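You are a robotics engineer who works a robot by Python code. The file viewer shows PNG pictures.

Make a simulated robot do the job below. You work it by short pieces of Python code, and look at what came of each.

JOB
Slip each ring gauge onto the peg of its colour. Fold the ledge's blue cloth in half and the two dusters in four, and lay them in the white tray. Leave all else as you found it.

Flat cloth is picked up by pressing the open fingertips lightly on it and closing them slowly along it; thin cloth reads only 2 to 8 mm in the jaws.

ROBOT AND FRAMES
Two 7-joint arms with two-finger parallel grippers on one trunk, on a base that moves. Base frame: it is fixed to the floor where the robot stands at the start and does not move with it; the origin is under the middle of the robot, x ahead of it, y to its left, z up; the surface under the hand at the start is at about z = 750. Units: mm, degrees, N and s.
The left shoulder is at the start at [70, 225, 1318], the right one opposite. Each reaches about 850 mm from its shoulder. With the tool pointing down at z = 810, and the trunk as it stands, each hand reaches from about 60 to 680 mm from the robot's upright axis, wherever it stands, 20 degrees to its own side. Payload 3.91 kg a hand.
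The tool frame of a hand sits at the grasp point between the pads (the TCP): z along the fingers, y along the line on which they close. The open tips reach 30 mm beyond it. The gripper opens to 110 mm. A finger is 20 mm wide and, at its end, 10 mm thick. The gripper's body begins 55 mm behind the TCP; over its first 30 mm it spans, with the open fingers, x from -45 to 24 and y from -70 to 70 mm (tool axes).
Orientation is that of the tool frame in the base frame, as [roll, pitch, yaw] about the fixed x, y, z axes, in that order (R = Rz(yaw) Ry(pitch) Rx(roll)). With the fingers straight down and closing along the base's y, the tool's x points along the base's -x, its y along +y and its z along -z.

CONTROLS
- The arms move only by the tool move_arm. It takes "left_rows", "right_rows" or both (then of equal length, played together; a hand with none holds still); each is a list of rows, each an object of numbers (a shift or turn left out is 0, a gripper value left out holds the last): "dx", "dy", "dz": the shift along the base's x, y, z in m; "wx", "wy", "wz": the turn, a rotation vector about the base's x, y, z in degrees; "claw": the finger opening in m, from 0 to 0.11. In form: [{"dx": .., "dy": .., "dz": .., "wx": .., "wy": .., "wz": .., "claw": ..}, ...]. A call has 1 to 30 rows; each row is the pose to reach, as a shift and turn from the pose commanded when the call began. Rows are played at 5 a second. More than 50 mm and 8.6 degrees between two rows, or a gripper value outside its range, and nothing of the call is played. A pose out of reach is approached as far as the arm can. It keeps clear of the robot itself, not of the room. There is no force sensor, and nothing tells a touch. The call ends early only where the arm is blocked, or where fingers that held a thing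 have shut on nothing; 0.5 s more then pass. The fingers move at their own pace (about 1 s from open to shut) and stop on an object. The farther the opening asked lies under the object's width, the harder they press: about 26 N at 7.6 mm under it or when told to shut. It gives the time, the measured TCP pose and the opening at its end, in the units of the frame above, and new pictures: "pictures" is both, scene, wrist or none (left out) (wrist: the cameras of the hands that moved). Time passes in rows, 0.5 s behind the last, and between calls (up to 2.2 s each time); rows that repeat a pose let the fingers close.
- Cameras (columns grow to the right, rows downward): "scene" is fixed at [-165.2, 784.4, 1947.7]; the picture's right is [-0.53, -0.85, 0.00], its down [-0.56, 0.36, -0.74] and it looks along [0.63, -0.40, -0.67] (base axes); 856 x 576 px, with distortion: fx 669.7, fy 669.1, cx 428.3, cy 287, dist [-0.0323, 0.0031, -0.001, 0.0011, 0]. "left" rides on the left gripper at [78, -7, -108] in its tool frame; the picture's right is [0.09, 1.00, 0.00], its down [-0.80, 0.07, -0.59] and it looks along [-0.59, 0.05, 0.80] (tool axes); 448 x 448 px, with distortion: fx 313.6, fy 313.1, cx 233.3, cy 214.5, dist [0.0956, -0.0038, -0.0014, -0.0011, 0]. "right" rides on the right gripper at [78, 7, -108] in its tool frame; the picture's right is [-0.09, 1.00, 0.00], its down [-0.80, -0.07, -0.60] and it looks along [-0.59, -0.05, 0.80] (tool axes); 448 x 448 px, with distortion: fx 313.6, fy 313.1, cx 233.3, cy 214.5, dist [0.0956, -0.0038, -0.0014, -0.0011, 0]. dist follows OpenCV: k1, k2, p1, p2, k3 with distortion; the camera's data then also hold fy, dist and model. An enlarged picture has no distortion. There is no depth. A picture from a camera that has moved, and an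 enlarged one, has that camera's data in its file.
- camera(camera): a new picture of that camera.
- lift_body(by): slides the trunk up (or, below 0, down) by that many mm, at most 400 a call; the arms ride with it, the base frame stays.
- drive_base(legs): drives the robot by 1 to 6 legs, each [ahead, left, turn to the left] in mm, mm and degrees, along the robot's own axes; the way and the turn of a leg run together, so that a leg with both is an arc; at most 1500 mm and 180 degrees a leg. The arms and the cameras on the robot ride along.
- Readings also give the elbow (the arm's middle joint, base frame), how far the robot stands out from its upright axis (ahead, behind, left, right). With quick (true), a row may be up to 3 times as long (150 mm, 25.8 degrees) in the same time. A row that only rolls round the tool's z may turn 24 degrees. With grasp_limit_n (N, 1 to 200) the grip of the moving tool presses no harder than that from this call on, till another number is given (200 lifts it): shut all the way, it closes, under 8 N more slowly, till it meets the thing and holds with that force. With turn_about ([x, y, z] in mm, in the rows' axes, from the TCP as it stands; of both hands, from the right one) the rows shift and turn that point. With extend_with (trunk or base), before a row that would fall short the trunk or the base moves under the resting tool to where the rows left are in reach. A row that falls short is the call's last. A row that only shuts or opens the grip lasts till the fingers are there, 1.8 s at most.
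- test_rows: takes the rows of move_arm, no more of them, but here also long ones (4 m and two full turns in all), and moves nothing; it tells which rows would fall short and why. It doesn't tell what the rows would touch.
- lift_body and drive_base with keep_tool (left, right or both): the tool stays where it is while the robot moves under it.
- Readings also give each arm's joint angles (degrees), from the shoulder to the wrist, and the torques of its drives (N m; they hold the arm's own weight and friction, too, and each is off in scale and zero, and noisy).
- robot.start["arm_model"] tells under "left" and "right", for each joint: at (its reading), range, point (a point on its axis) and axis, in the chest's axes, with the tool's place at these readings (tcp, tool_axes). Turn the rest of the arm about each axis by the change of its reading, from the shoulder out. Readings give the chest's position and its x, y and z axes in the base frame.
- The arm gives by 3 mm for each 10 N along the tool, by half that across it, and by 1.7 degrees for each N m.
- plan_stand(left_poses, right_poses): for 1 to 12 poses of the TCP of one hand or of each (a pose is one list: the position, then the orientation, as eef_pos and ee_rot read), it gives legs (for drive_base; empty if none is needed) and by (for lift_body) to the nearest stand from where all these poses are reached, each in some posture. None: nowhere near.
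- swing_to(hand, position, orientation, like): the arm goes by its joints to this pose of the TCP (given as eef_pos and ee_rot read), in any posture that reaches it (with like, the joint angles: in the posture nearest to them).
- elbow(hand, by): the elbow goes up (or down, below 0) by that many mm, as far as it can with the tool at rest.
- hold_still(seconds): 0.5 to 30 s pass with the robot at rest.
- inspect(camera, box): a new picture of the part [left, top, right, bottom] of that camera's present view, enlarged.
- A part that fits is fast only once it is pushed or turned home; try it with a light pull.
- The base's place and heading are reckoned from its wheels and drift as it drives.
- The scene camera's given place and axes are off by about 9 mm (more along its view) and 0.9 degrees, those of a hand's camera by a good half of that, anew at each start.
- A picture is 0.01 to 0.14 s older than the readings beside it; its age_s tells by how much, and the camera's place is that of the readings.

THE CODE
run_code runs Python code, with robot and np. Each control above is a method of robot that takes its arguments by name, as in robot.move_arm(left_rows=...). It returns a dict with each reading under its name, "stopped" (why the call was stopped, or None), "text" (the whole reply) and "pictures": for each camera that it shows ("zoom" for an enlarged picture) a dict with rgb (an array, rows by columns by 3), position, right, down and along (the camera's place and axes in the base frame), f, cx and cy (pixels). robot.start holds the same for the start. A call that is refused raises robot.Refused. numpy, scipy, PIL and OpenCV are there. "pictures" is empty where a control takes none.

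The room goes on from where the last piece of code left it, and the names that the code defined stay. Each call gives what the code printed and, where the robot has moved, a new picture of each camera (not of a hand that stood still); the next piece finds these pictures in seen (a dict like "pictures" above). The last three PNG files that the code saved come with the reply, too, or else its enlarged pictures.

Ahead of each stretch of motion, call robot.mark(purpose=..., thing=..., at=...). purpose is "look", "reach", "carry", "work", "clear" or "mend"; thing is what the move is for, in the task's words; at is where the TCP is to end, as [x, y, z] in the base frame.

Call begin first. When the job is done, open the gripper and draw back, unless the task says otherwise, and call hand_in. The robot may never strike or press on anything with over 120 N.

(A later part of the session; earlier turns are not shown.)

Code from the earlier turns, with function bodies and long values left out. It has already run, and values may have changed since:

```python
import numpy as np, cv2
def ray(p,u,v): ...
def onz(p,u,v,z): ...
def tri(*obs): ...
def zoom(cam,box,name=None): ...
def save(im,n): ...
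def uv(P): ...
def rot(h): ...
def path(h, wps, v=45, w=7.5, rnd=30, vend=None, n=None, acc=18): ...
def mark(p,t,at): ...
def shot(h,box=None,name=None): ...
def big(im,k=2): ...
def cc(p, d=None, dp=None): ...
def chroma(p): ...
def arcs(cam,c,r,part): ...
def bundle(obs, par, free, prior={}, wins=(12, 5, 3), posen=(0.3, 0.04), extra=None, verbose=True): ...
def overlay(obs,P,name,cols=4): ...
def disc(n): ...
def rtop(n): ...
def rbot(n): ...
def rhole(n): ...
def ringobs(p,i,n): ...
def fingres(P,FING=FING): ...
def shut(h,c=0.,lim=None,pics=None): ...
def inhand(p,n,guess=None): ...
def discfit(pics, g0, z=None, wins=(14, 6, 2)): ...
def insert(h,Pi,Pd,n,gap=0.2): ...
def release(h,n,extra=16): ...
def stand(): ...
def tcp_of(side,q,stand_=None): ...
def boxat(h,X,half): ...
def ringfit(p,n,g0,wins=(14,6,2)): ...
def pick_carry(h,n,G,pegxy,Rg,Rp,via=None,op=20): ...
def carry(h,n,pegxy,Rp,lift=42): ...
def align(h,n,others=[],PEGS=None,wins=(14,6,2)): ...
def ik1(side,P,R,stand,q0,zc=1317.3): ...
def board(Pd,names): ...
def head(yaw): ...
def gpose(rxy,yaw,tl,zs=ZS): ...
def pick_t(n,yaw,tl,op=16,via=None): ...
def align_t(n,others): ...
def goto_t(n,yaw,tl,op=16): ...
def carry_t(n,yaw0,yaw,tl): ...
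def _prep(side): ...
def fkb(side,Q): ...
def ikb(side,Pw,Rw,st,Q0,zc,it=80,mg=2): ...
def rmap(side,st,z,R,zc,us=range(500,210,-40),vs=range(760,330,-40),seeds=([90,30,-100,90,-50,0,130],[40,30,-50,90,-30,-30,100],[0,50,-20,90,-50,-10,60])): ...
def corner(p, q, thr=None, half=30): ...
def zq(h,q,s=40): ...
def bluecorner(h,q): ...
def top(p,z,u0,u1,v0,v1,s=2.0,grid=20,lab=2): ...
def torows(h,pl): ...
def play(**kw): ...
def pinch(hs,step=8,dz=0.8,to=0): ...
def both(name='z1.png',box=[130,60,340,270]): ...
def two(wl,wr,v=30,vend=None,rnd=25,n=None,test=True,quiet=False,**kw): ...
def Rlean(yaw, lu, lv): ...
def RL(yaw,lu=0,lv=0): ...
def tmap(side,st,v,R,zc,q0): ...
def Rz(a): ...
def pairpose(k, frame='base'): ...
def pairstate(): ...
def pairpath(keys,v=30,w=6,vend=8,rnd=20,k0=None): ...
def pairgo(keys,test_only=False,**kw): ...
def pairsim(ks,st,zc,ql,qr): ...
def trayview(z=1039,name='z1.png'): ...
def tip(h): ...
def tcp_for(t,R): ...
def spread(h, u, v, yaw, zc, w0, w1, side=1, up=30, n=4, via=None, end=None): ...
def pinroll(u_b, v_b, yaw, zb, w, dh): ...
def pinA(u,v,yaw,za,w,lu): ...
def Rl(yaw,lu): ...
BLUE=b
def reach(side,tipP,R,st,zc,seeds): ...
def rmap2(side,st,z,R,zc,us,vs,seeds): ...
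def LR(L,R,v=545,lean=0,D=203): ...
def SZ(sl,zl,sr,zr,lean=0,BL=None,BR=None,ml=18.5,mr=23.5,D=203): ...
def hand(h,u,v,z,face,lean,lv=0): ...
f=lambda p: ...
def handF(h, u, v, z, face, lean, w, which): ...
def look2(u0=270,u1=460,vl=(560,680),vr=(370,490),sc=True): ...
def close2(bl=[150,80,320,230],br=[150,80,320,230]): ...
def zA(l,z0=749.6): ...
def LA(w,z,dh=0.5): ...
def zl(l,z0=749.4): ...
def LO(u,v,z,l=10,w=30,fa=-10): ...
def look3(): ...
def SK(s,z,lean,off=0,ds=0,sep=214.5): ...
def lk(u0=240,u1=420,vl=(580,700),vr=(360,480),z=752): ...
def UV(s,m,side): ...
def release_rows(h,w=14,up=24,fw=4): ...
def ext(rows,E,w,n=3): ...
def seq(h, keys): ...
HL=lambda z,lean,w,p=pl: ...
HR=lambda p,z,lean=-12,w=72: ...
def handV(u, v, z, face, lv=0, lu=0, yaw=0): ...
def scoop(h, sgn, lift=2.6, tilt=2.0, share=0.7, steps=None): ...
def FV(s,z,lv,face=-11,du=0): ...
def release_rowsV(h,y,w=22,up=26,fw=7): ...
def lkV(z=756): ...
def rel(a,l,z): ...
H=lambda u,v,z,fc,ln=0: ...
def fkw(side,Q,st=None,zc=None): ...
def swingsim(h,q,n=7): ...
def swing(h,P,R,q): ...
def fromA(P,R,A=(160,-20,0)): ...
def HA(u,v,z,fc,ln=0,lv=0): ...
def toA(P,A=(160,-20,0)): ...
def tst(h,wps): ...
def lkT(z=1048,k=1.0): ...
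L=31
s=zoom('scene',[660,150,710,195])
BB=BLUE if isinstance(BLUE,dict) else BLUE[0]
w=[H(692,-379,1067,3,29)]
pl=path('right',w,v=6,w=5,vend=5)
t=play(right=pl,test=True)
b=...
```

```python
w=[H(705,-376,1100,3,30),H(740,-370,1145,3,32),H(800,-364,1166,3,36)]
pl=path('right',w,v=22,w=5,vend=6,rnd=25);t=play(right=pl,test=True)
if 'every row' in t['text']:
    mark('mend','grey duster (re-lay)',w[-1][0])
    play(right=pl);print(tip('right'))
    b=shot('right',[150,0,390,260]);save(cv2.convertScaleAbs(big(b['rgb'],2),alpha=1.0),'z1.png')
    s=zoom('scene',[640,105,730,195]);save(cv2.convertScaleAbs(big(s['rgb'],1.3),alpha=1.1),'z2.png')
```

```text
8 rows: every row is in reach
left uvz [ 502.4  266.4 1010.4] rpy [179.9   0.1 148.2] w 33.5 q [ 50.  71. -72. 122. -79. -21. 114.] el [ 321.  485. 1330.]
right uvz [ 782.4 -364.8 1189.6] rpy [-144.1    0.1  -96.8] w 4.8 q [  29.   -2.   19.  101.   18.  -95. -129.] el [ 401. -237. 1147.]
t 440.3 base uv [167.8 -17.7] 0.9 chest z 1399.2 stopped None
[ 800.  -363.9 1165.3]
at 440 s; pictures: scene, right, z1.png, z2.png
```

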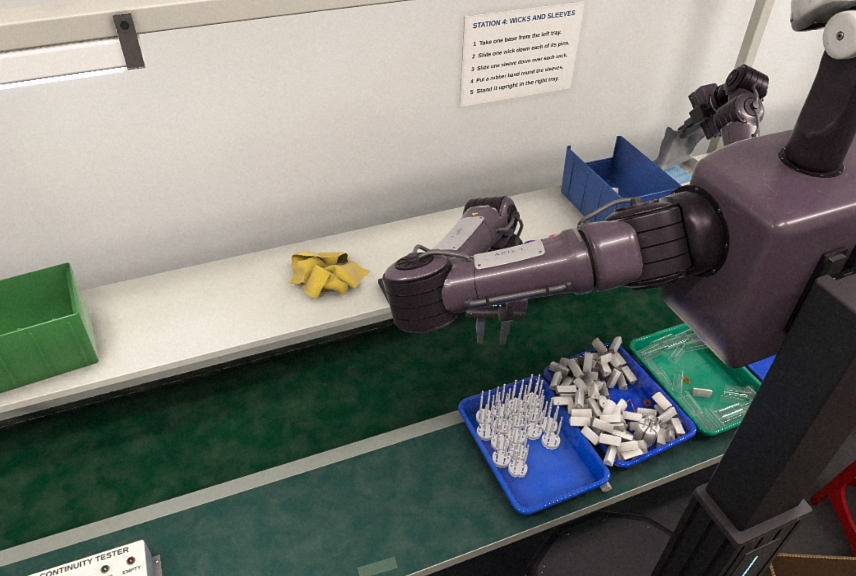

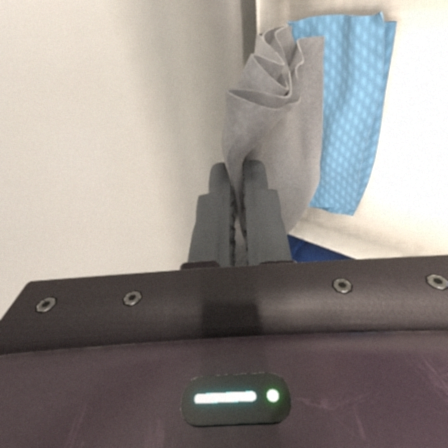

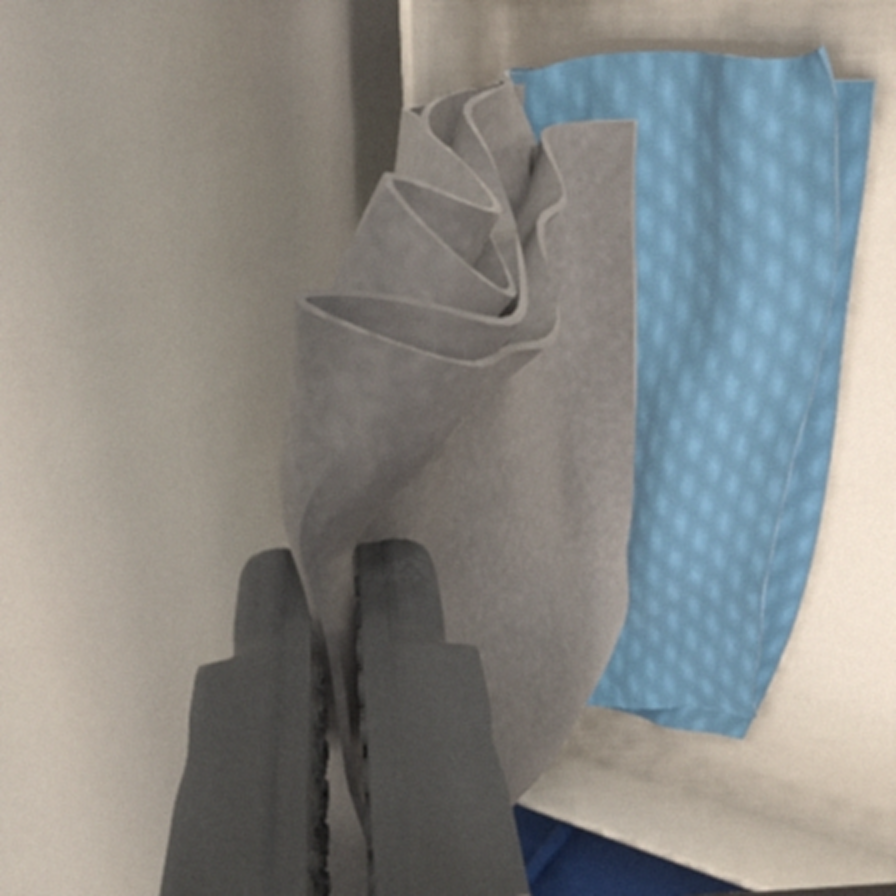

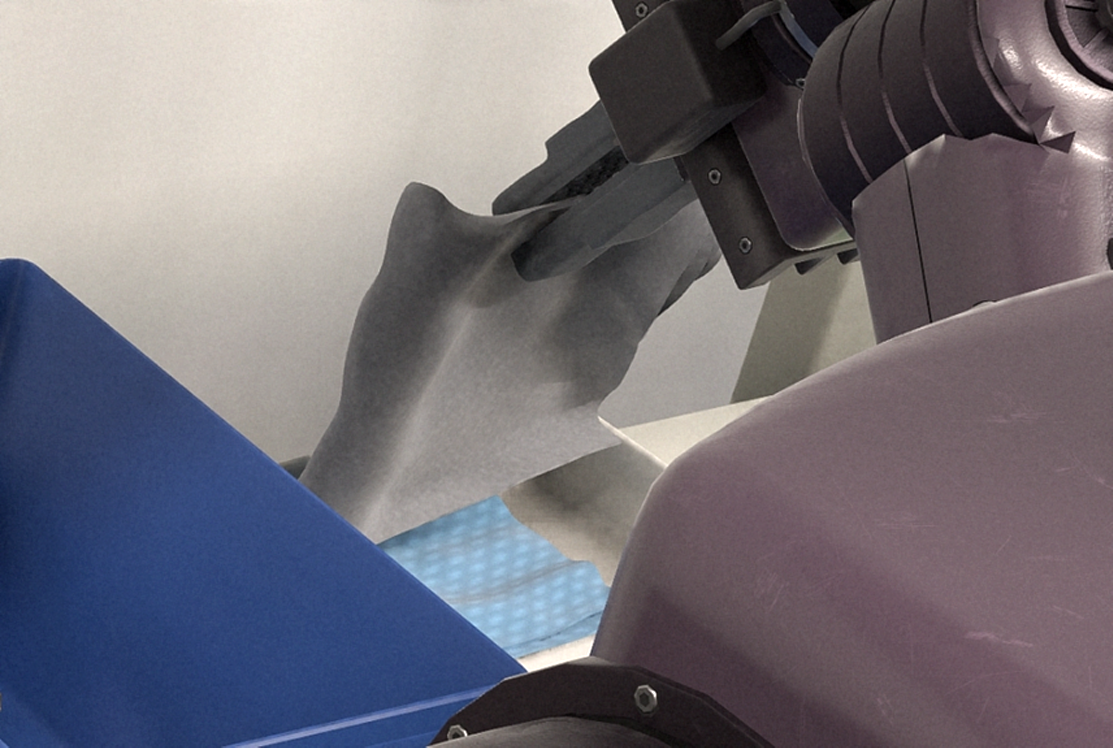

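```python
k=b['rgb'].shape[0]/896;cb=cc(b);cs=cc(s)
X,e=tri((cb,635*k,122*k),(cs,620/1.3,443/1.3));print('front corner',uv(X),e)
X,e=tri((cb,630*k,600*k),(cs,378/1.3,541/1.3));print('apex?',uv(X),e)
X,e=tri((cb,298*k,298*k),(cs,690/1.3,200/1.3));print('top corner?',uv(X),e)
for nm,q in dict(spinetop=(415,183),spinemid=(340,400),spinelow=(300,480),apex=(378,541)).items():
    o,d=ray(cs,q[0]/1.3,q[1]/1.3);o=uv(o);d=uv(d)
    print(nm,[np.round(o+d*(vv-o[1])/d[1],0) for vv in(-290,-305,-320,-335)])
for nm,q in dict(apex=(630,600),beyond=(520,795)).items():
    print(nm,[np.round(uv(onz(cb,q[0]*k,q[1]*k,z)),0) for z in(1070,1080,1090,1100)])
```

```text
front corner [ 795.6 -415.7 1090.6] [0.1, 0.1]
apex? [ 788.8 -326.  1080.4] [0.6, 0.6]
top corner? [ 797.5 -412.  1172.7] [1.9, 1.9]
spinetop [array([ 777., -290., 1209.]), array([ 792., -305., 1199.]), array([ 808., -320., 1188.]), array([ 823., -335., 1177.])]
spinemid [array([ 781., -290., 1139.]), array([ 797., -305., 1127.]), array([ 813., -320., 1115.]), array([ 828., -335., 1103.])]
spinelow [array([ 788., -290., 1109.]), array([ 804., -305., 1096.]), array([ 820., -320., 1084.]), array([ 835., -335., 1072.])]
apex [array([ 752., -290., 1110.]), array([ 767., -305., 1097.]), array([ 782., -320., 1085.]), array([ 797., -335., 1073.])]
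apex [array([ 793., -319., 1070.]), array([ 789., -325., 1080.]), array([ 786., -332., 1090.]), array([ 782., -338., 1100.])]
beyond [array([ 816., -251., 1070.]), array([ 811., -261., 1080.]), array([ 806., -270., 1090.]), array([ 802., -280., 1100.])]
at 440 s; pictures: none, as the robot has not moved
```

```python
w=[H(803,-352,1147,3,36),H(790,-354,1136,3,36),H(765,-360,1125,3,35),H(738,-366,1108,3,33)]
pl=path('right',w,v=11,w=5,vend=7,rnd=10);t=play(right=pl,test=True)
if 'every row' in t['text']:
    mark('carry','grey duster (lay in the white tray)',H(704,-372,1064,3,31)[0])
    play(right=pl);print(tip('right'))
    b=shot('right',[110,0,390,280]);save(cv2.convertScaleAbs(big(b['rgb'],2),alpha=1.0),'z1.png')
    s=zoom('scene',[650,125,730,200]);save(cv2.convertScaleAbs(big(s['rgb'],1.3),alpha=1.1),'z2.png')
    save(top(b,1048,630,870,-470,-230,4),'z3.png')
```

```text
9 rows: every row is in reach
left uvz [ 502.5  266.5 1010.4] rpy [179.9   0.2 148.2] w 33.5 q [ 50.  71. -72. 122. -79. -21. 114.] el [ 321.  485. 1330.]
right uvz [ 721.4 -367.3 1133.1] rpy [-146.8    0.   -96.9] w 5.0 q [  17.   -6.   21.  110.   24.  -94. -137.] el [ 344. -219. 1119.]
t 442.8 base uv [167.8 -17.7] 0.9 chest z 1399.5 stopped None
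[ 737.8 -366.4 1108. ]
at 443 s; pictures: scene, right, z1.png, z2.png, z3.png
```

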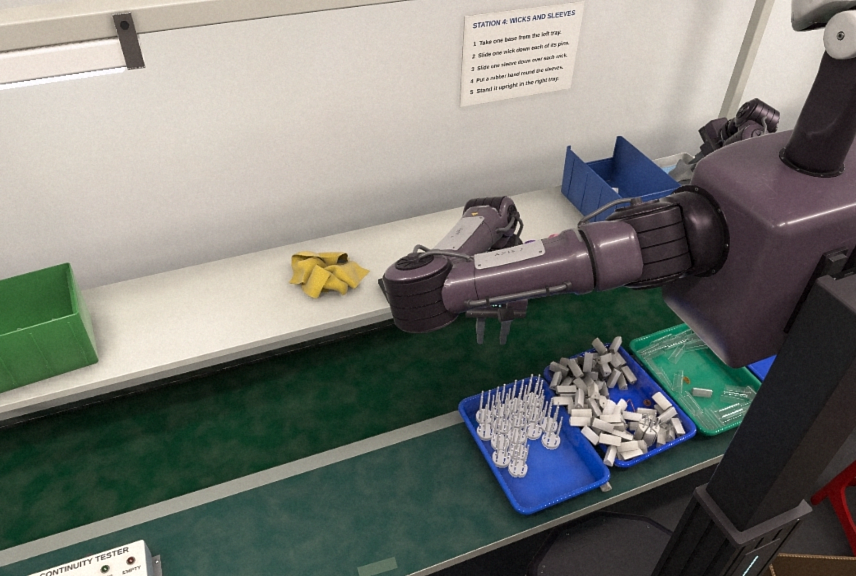

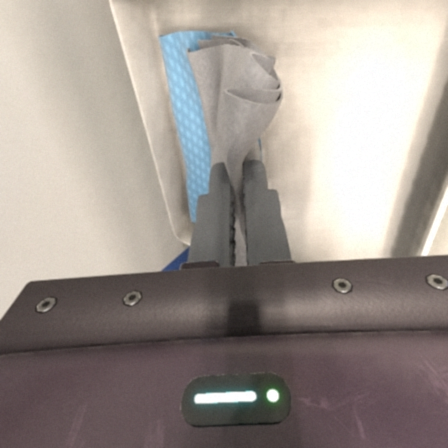

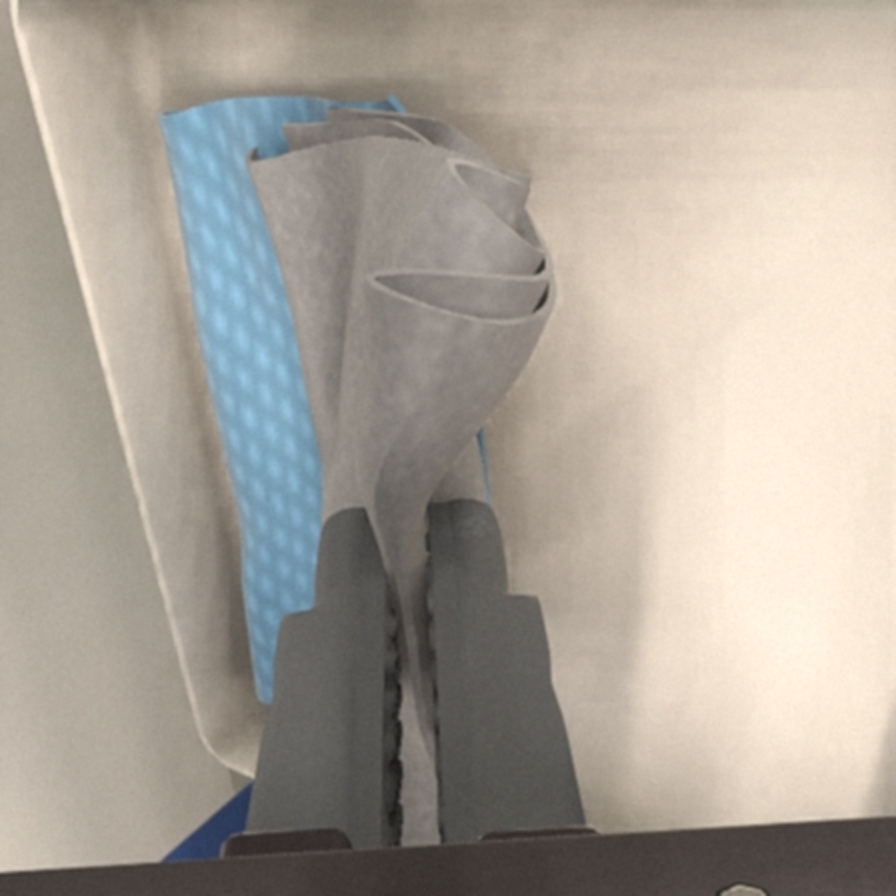

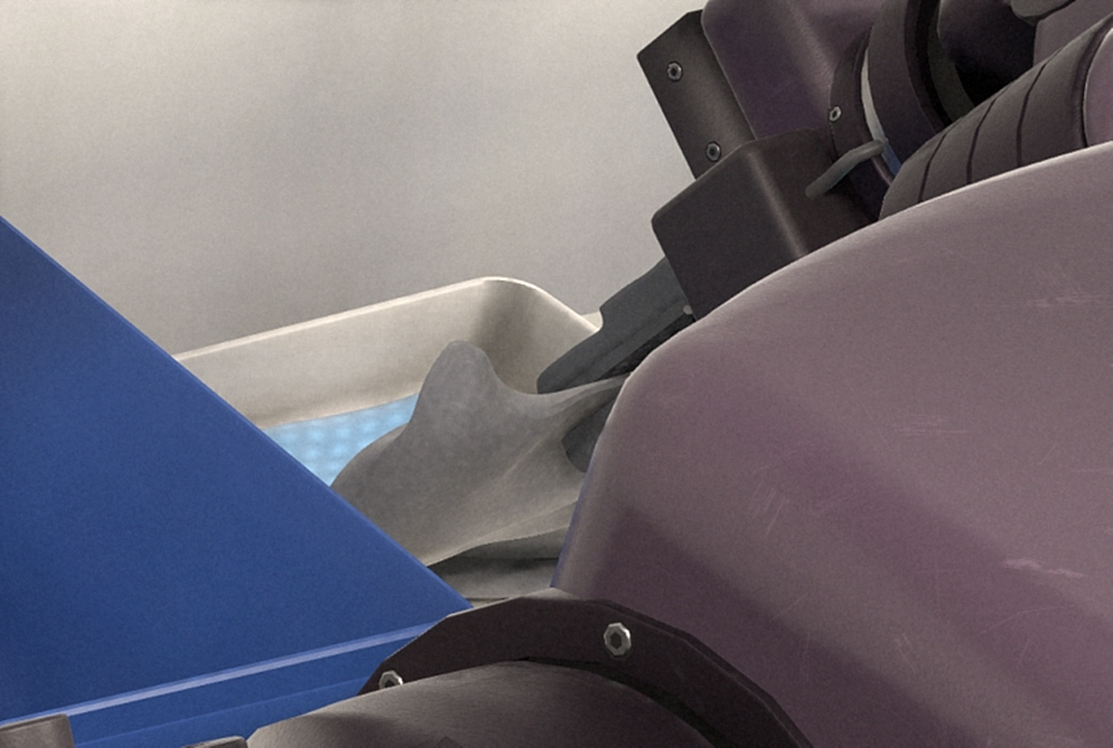

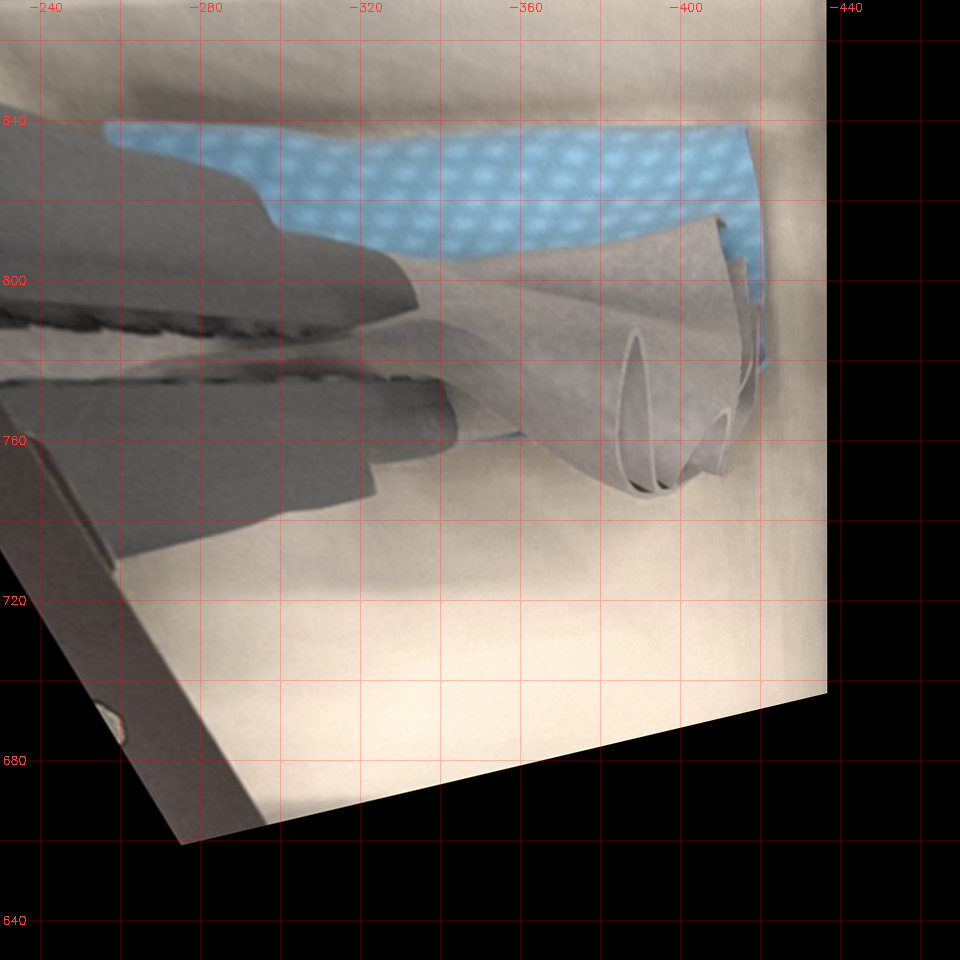

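```python
w=[H(752,-364,1138,3,34),H(790,-358,1152,3,36),H(818,-353,1145,3,37),H(816,-353,1134,3,37),H(795,-356,1127,3,37),H(775,-360,1118,3,36),H(750,-364,1105,3,34),H(735,-366,1094,3,33)]
pl=path('right',w,v=13,w=5,vend=7,rnd=10);t=play(right=pl,test=True)
if 'every row' in t['text']:
    mark('mend','grey duster (re-lay)',H(704,-372,1064,3,31)[0])
    play(right=pl);print(tip('right'))
    b=shot('right',[110,0,390,280]);save(cv2.convertScaleAbs(big(b['rgb'],2),alpha=1.0),'z1.png')
    s=zoom('scene',[650,135,720,200]);save(cv2.convertScaleAbs(big(s['rgb'],1.3),alpha=1.1),'z2.png')
    save(top(b,1048,630,870,-470,-230,4),'z3.png')
```

```text
16 rows: every row is in reach
left uvz [ 502.6  266.5 1010.4] rpy [179.9   0.1 148.2] w 33.5 q [ 50.  71. -72. 122. -79. -21. 114.] el [ 322.  485. 1330.]
right uvz [ 718.5 -366.7 1119.2] rpy [-147.1   -0.1  -96.9] w 5.0 q [  16.   -8.   23.  110.   19.  -92. -135.] el [ 338. -210. 1118.]
t 446.6 base uv [167.8 -17.7] 0.9 chest z 1399.5 stopped None
[ 734.8 -365.9 1094. ]
at 447 s; pictures: scene, right, z1.png, z2.png, z3.png
```

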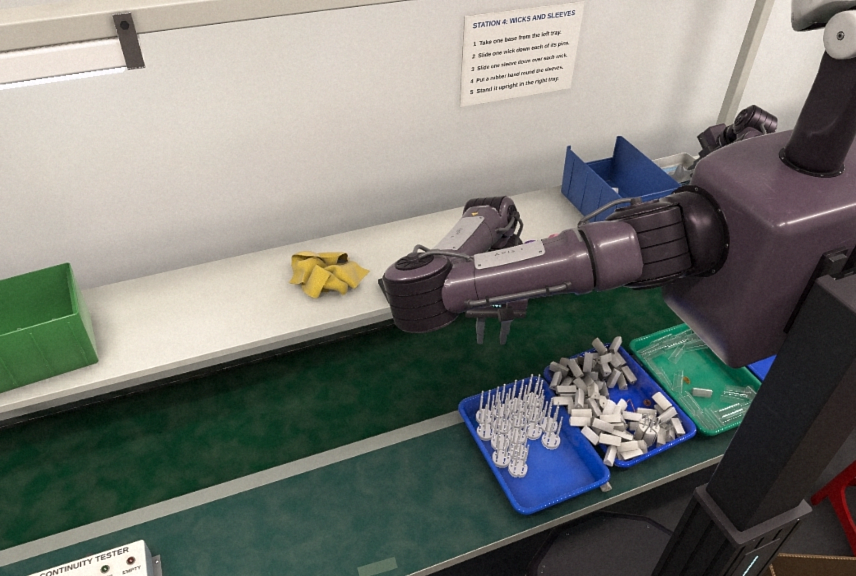

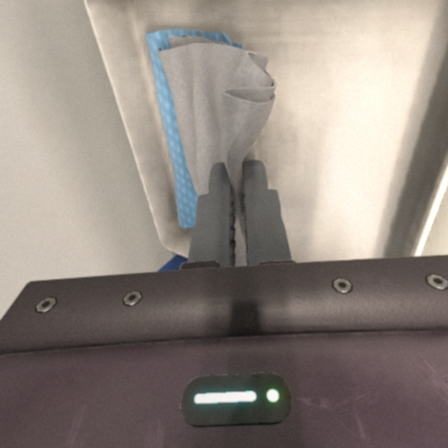

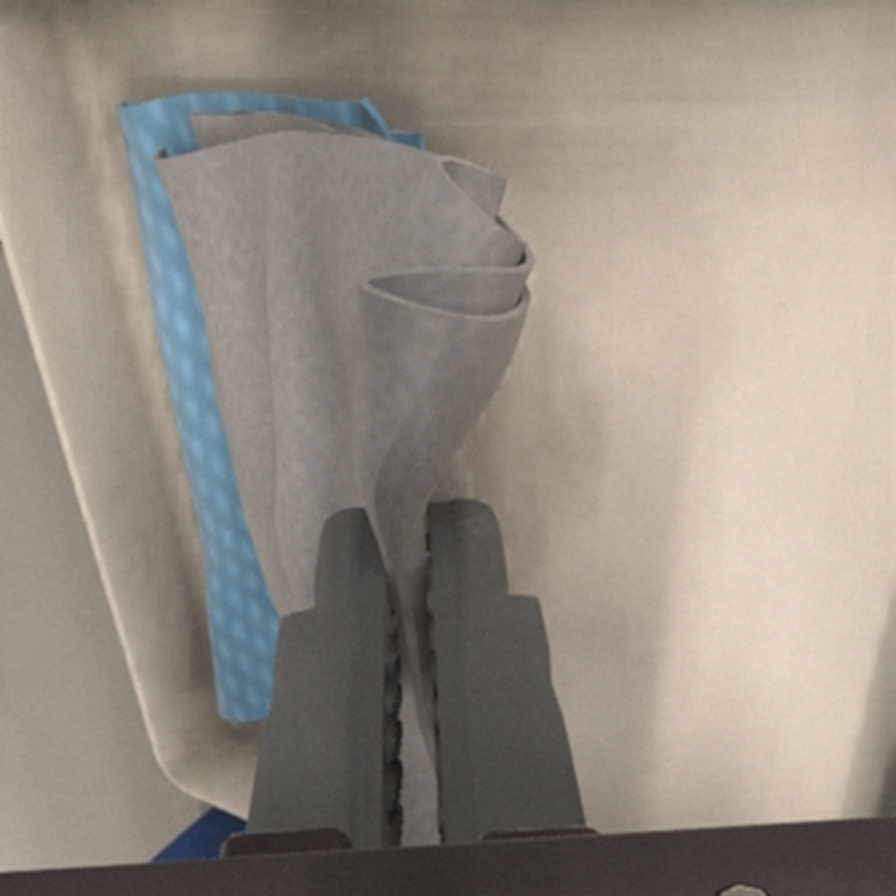

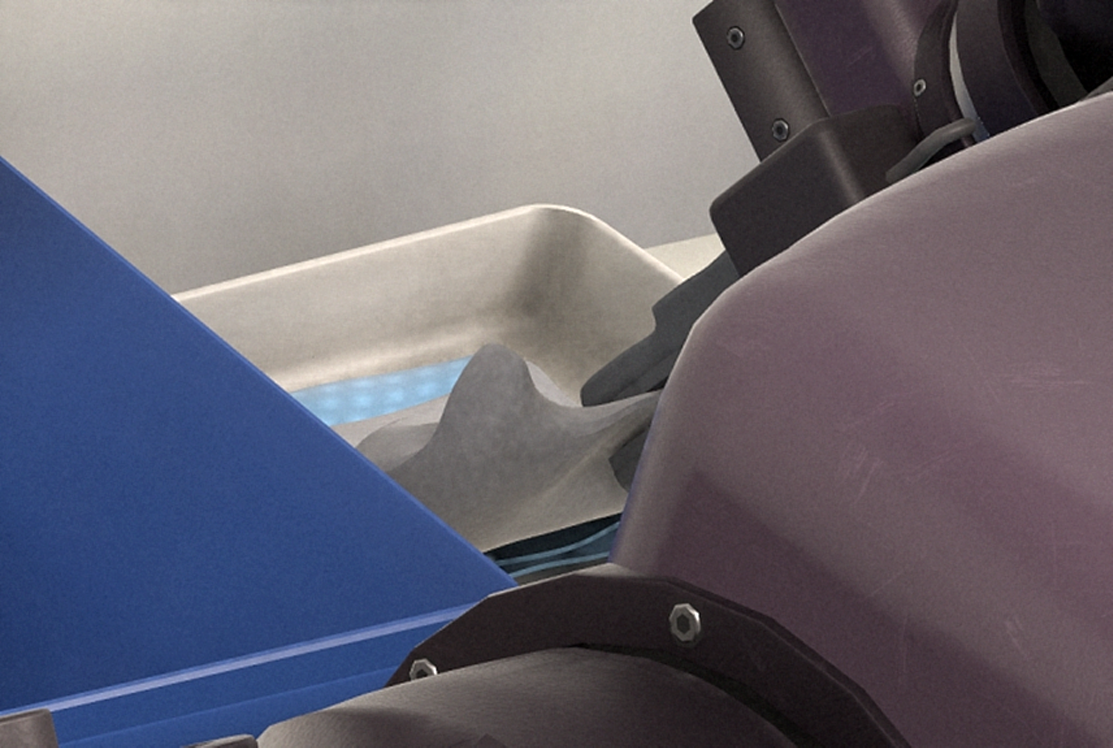

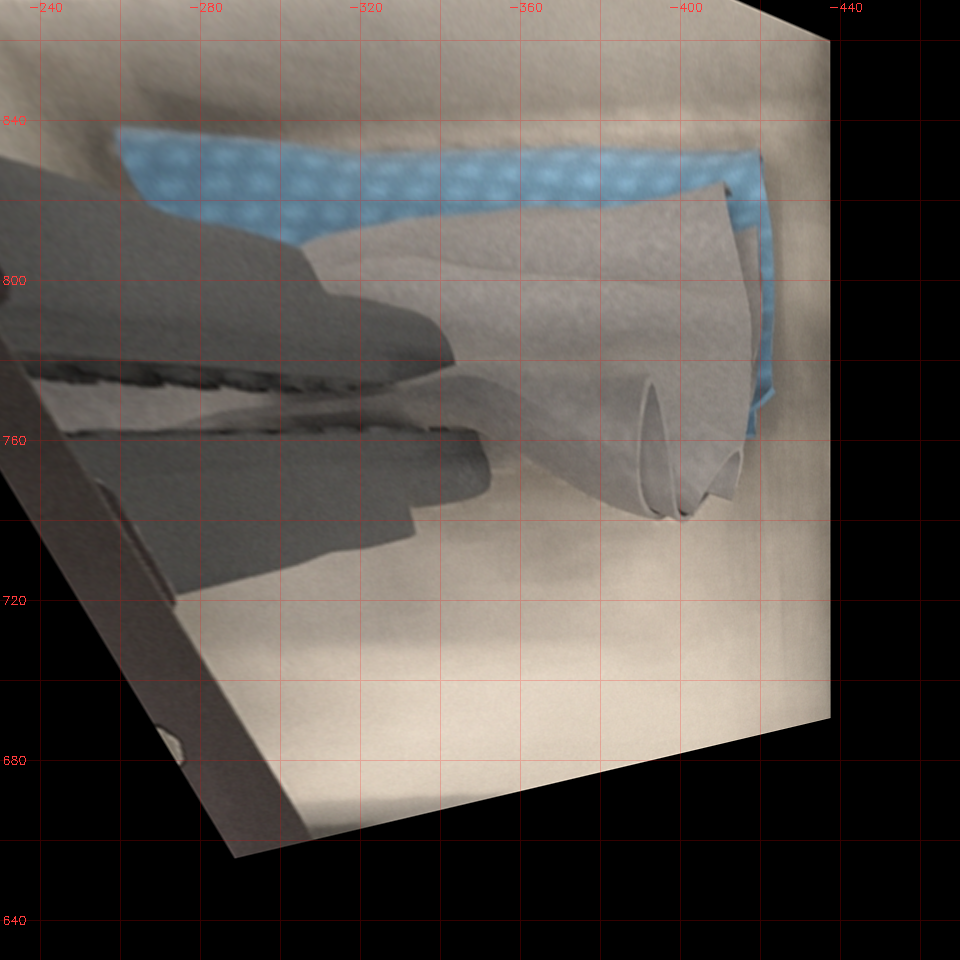

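```python
w=[H(725,-367,1077,3,33),H(720,-368,1058,3,33)]
pl=path('right',w,v=10,w=5,vend=5,rnd=8);t=play(right=pl,test=True)
if 'every row' in t['text']:
    mark('carry','grey duster (lay in the white tray)',w[-1][0])
    play(right=pl);print(tip('right'))
    b=shot('right',[60,0,380,280]);save(cv2.convertScaleAbs(big(b['rgb'],2),alpha=1.0),'z1.png')
    s=zoom('scene',[650,135,720,200]);save(cv2.convertScaleAbs(big(s['rgb'],1.3),alpha=1.1),'z2.png')
    save(top(b,1048,630,870,-470,-230,4),'z3.png')
```

```text
5 rows: every row is in reach
left uvz [ 502.4  266.6 1010.4] rpy [179.9   0.2 148.2] w 33.5 q [ 50.  71. -72. 122. -79. -21. 114.] el [ 321.  485. 1331.]
right uvz [ 704.2 -369.4 1084.2] rpy [-147.1   -0.1  -96.9] w 5.0 q [  18.  -10.   20.  106.   60.  -87. -173.] el [ 346. -200. 1123.]
t 449.7 base uv [167.8 -17.7] 0.9 chest z 1400.0 stopped None
[ 720.4 -368.7 1059. ]
at 450 s; pictures: scene, right, z1.png, z2.png, z3.png
```

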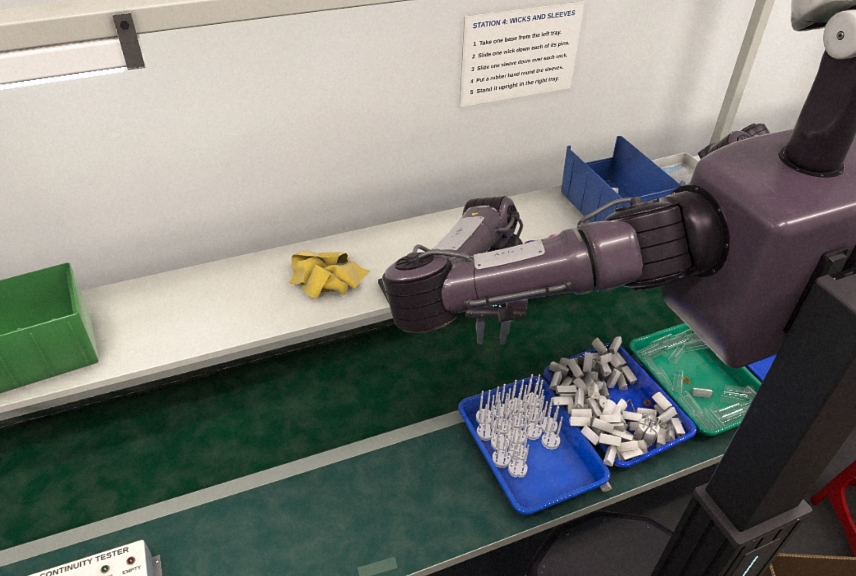

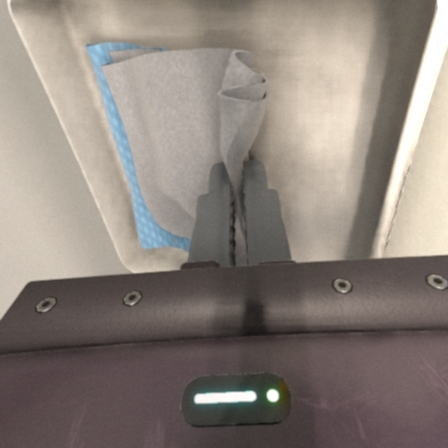

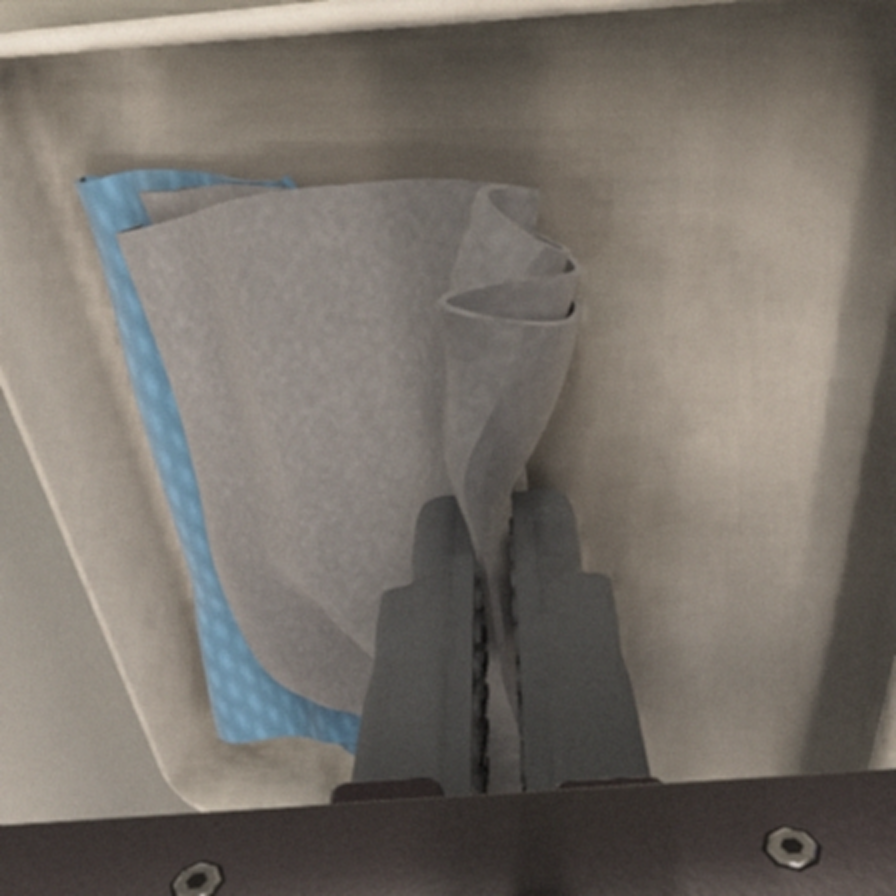

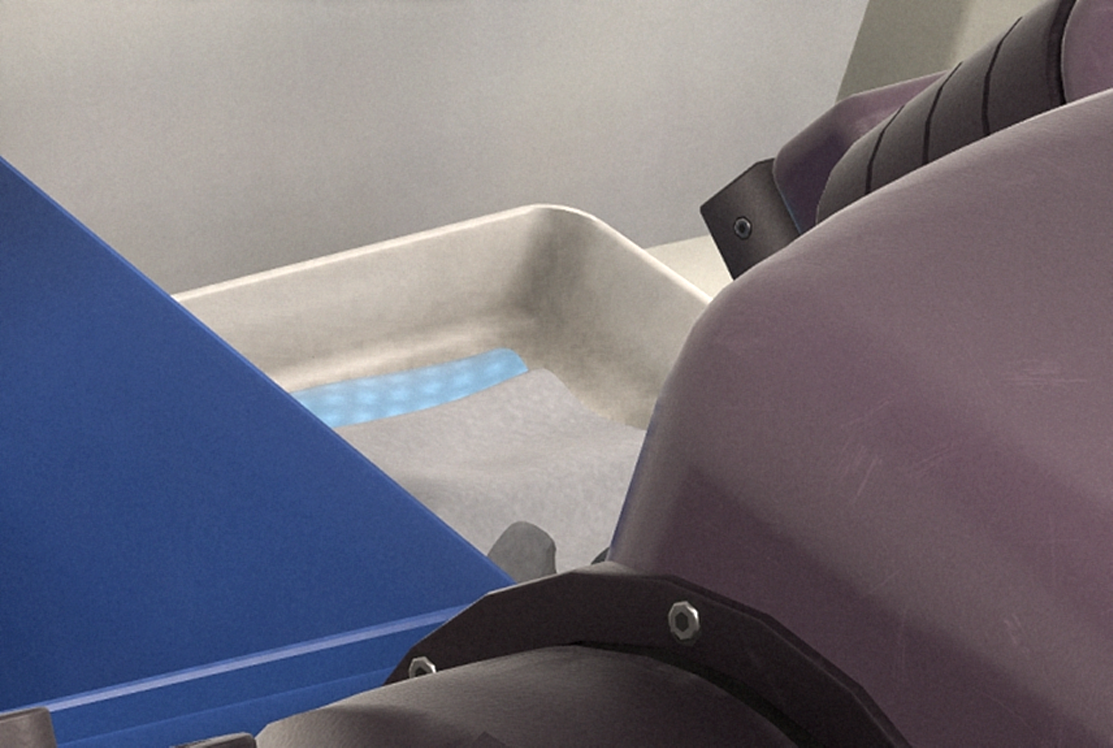

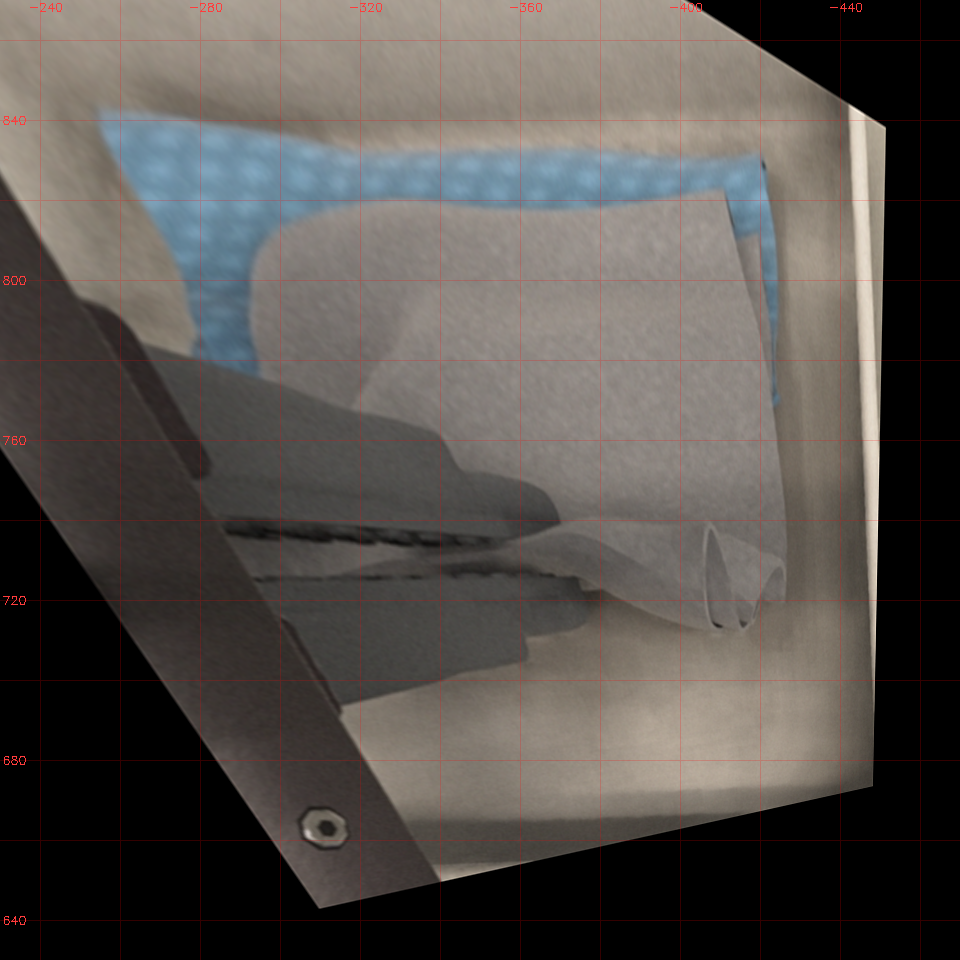

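```python
rr=release_rowsV('right',-rot('right')[:,1],w=20,up=34,fw=12)
E=hand('right',715,-345,1125,3,22)
rr=ext(rr,E,20,3)
t=play(right=rr,test=True)
if 'every row' in t['text']:
    mark('clear','grey duster (let go)',E[0])
    play(right=rr);print(tip('right'))
    b=shot('right',[100,0,420,280]);save(cv2.convertScaleAbs(big(b['rgb'],2),alpha=1.0),'z1.png')
    s=zoom('scene',[650,135,720,200]);save(cv2.convertScaleAbs(big(s['rgb'],1.3),alpha=1.1),'z2.png')
    save(top(b,1050,630,870,-470,-230,4),'z3.png')
```

```text
9 rows: every row is in reach
left uvz [ 502.5  266.4 1010.4] rpy [179.9   0.1 148.2] w 33.5 q [ 50.  71. -72. 122. -79. -21. 114.] el [ 321.  485. 1330.]
right uvz [ 703.9 -345.1 1151.1] rpy [-157.7    0.2  -96.8] w 20.0 q [  18.   12.    3.  109.   41. -110. -134.] el [ 350. -306. 1127.]
t 452.5 base uv [167.8 -17.7] 0.9 chest z 1399.4 stopped None
[ 715.3 -344.4 1123.3]
at 453 s; pictures: scene, right, z1.png, z2.png, z3.png
```

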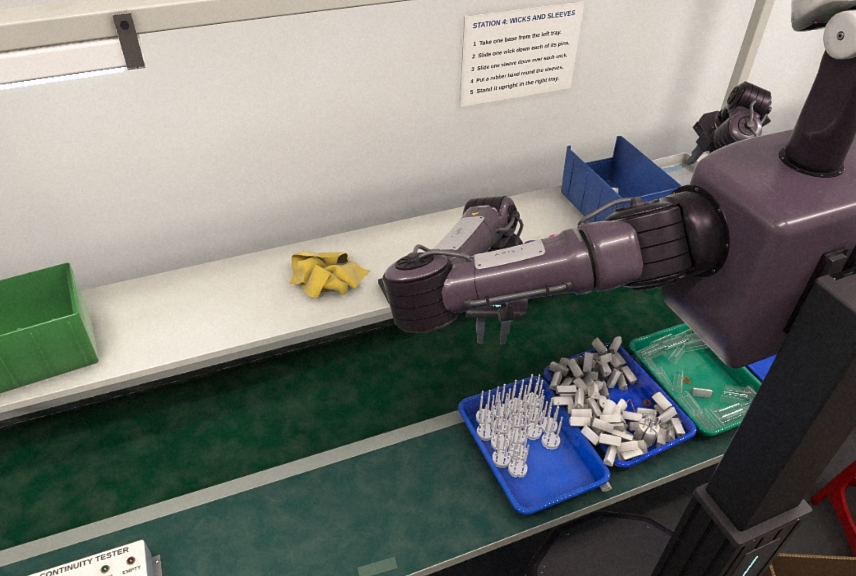

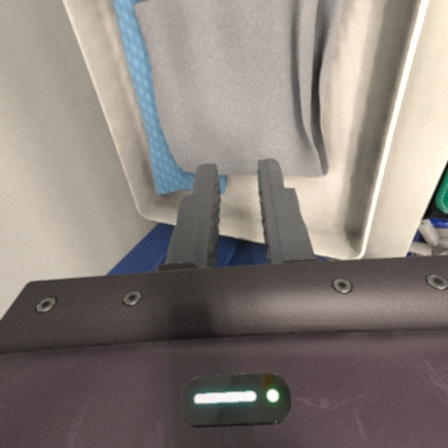

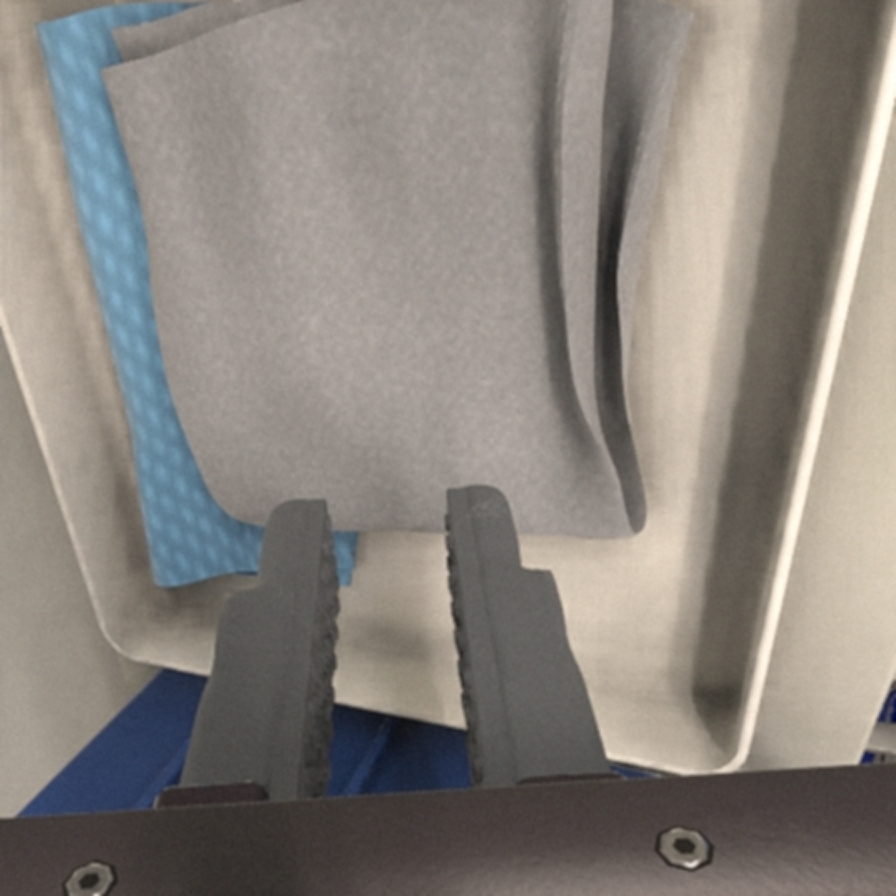

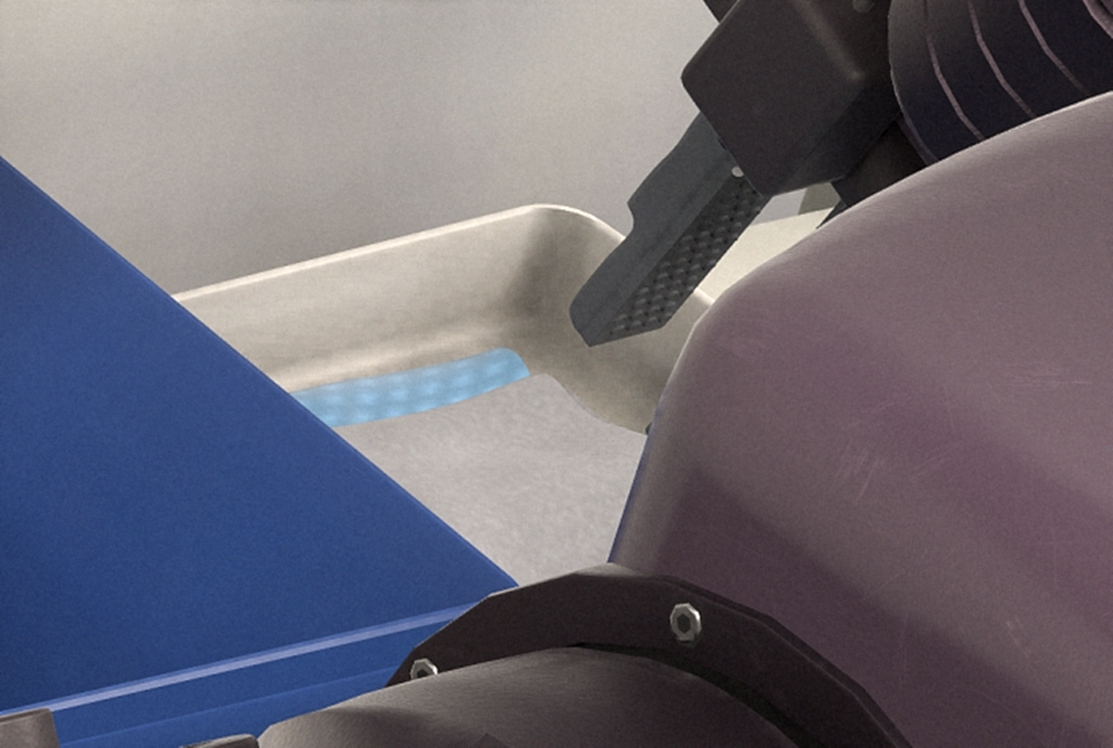

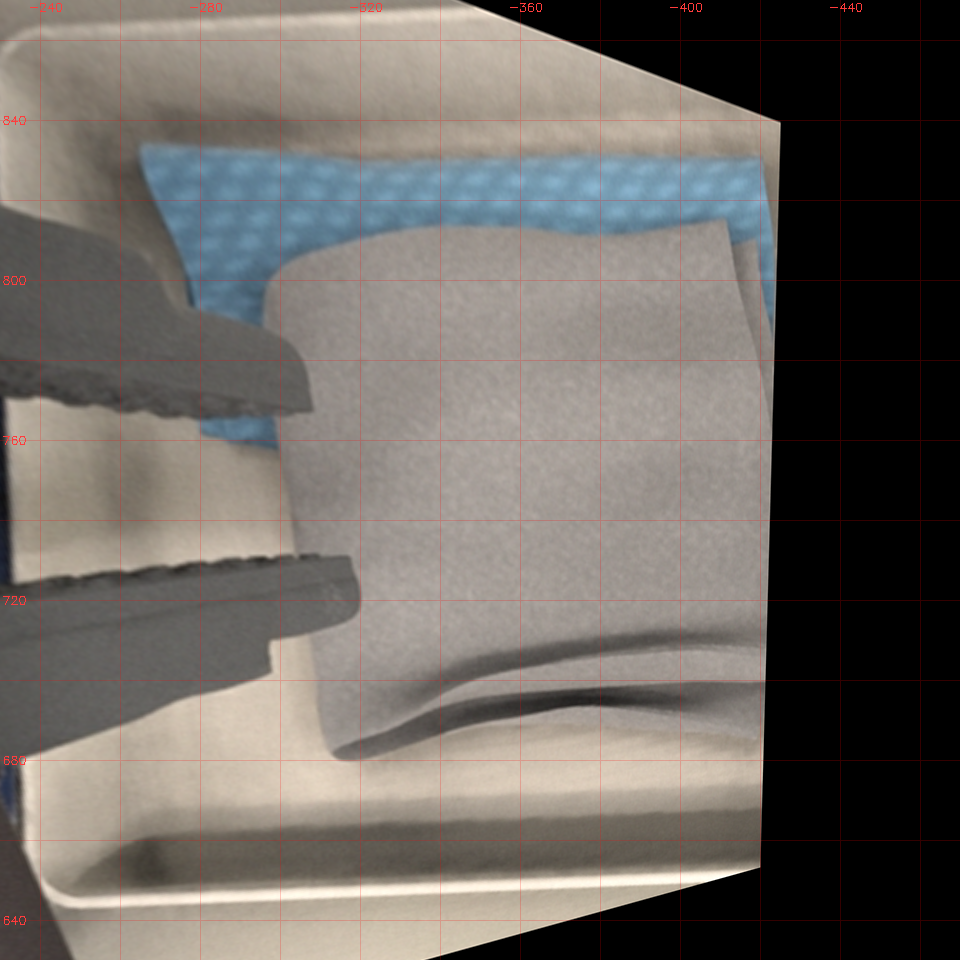

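```python
GREY=b
b2=shot('right',[250,0,400,190]);save(cv2.convertScaleAbs(big(b2['rgb'],2),alpha=1.2),'z1.png')
s=zoom('scene',[275,235,385,315]);save(cv2.convertScaleAbs(big(s['rgb'],1.5),alpha=1.2),'z2.png')
save(cv2.convertScaleAbs(top(s,1045,640,880,400,660,4),alpha=1.2),'z3.png')
```

```text
at 453 s; pictures: z1.png, z2.png, z3.png
```

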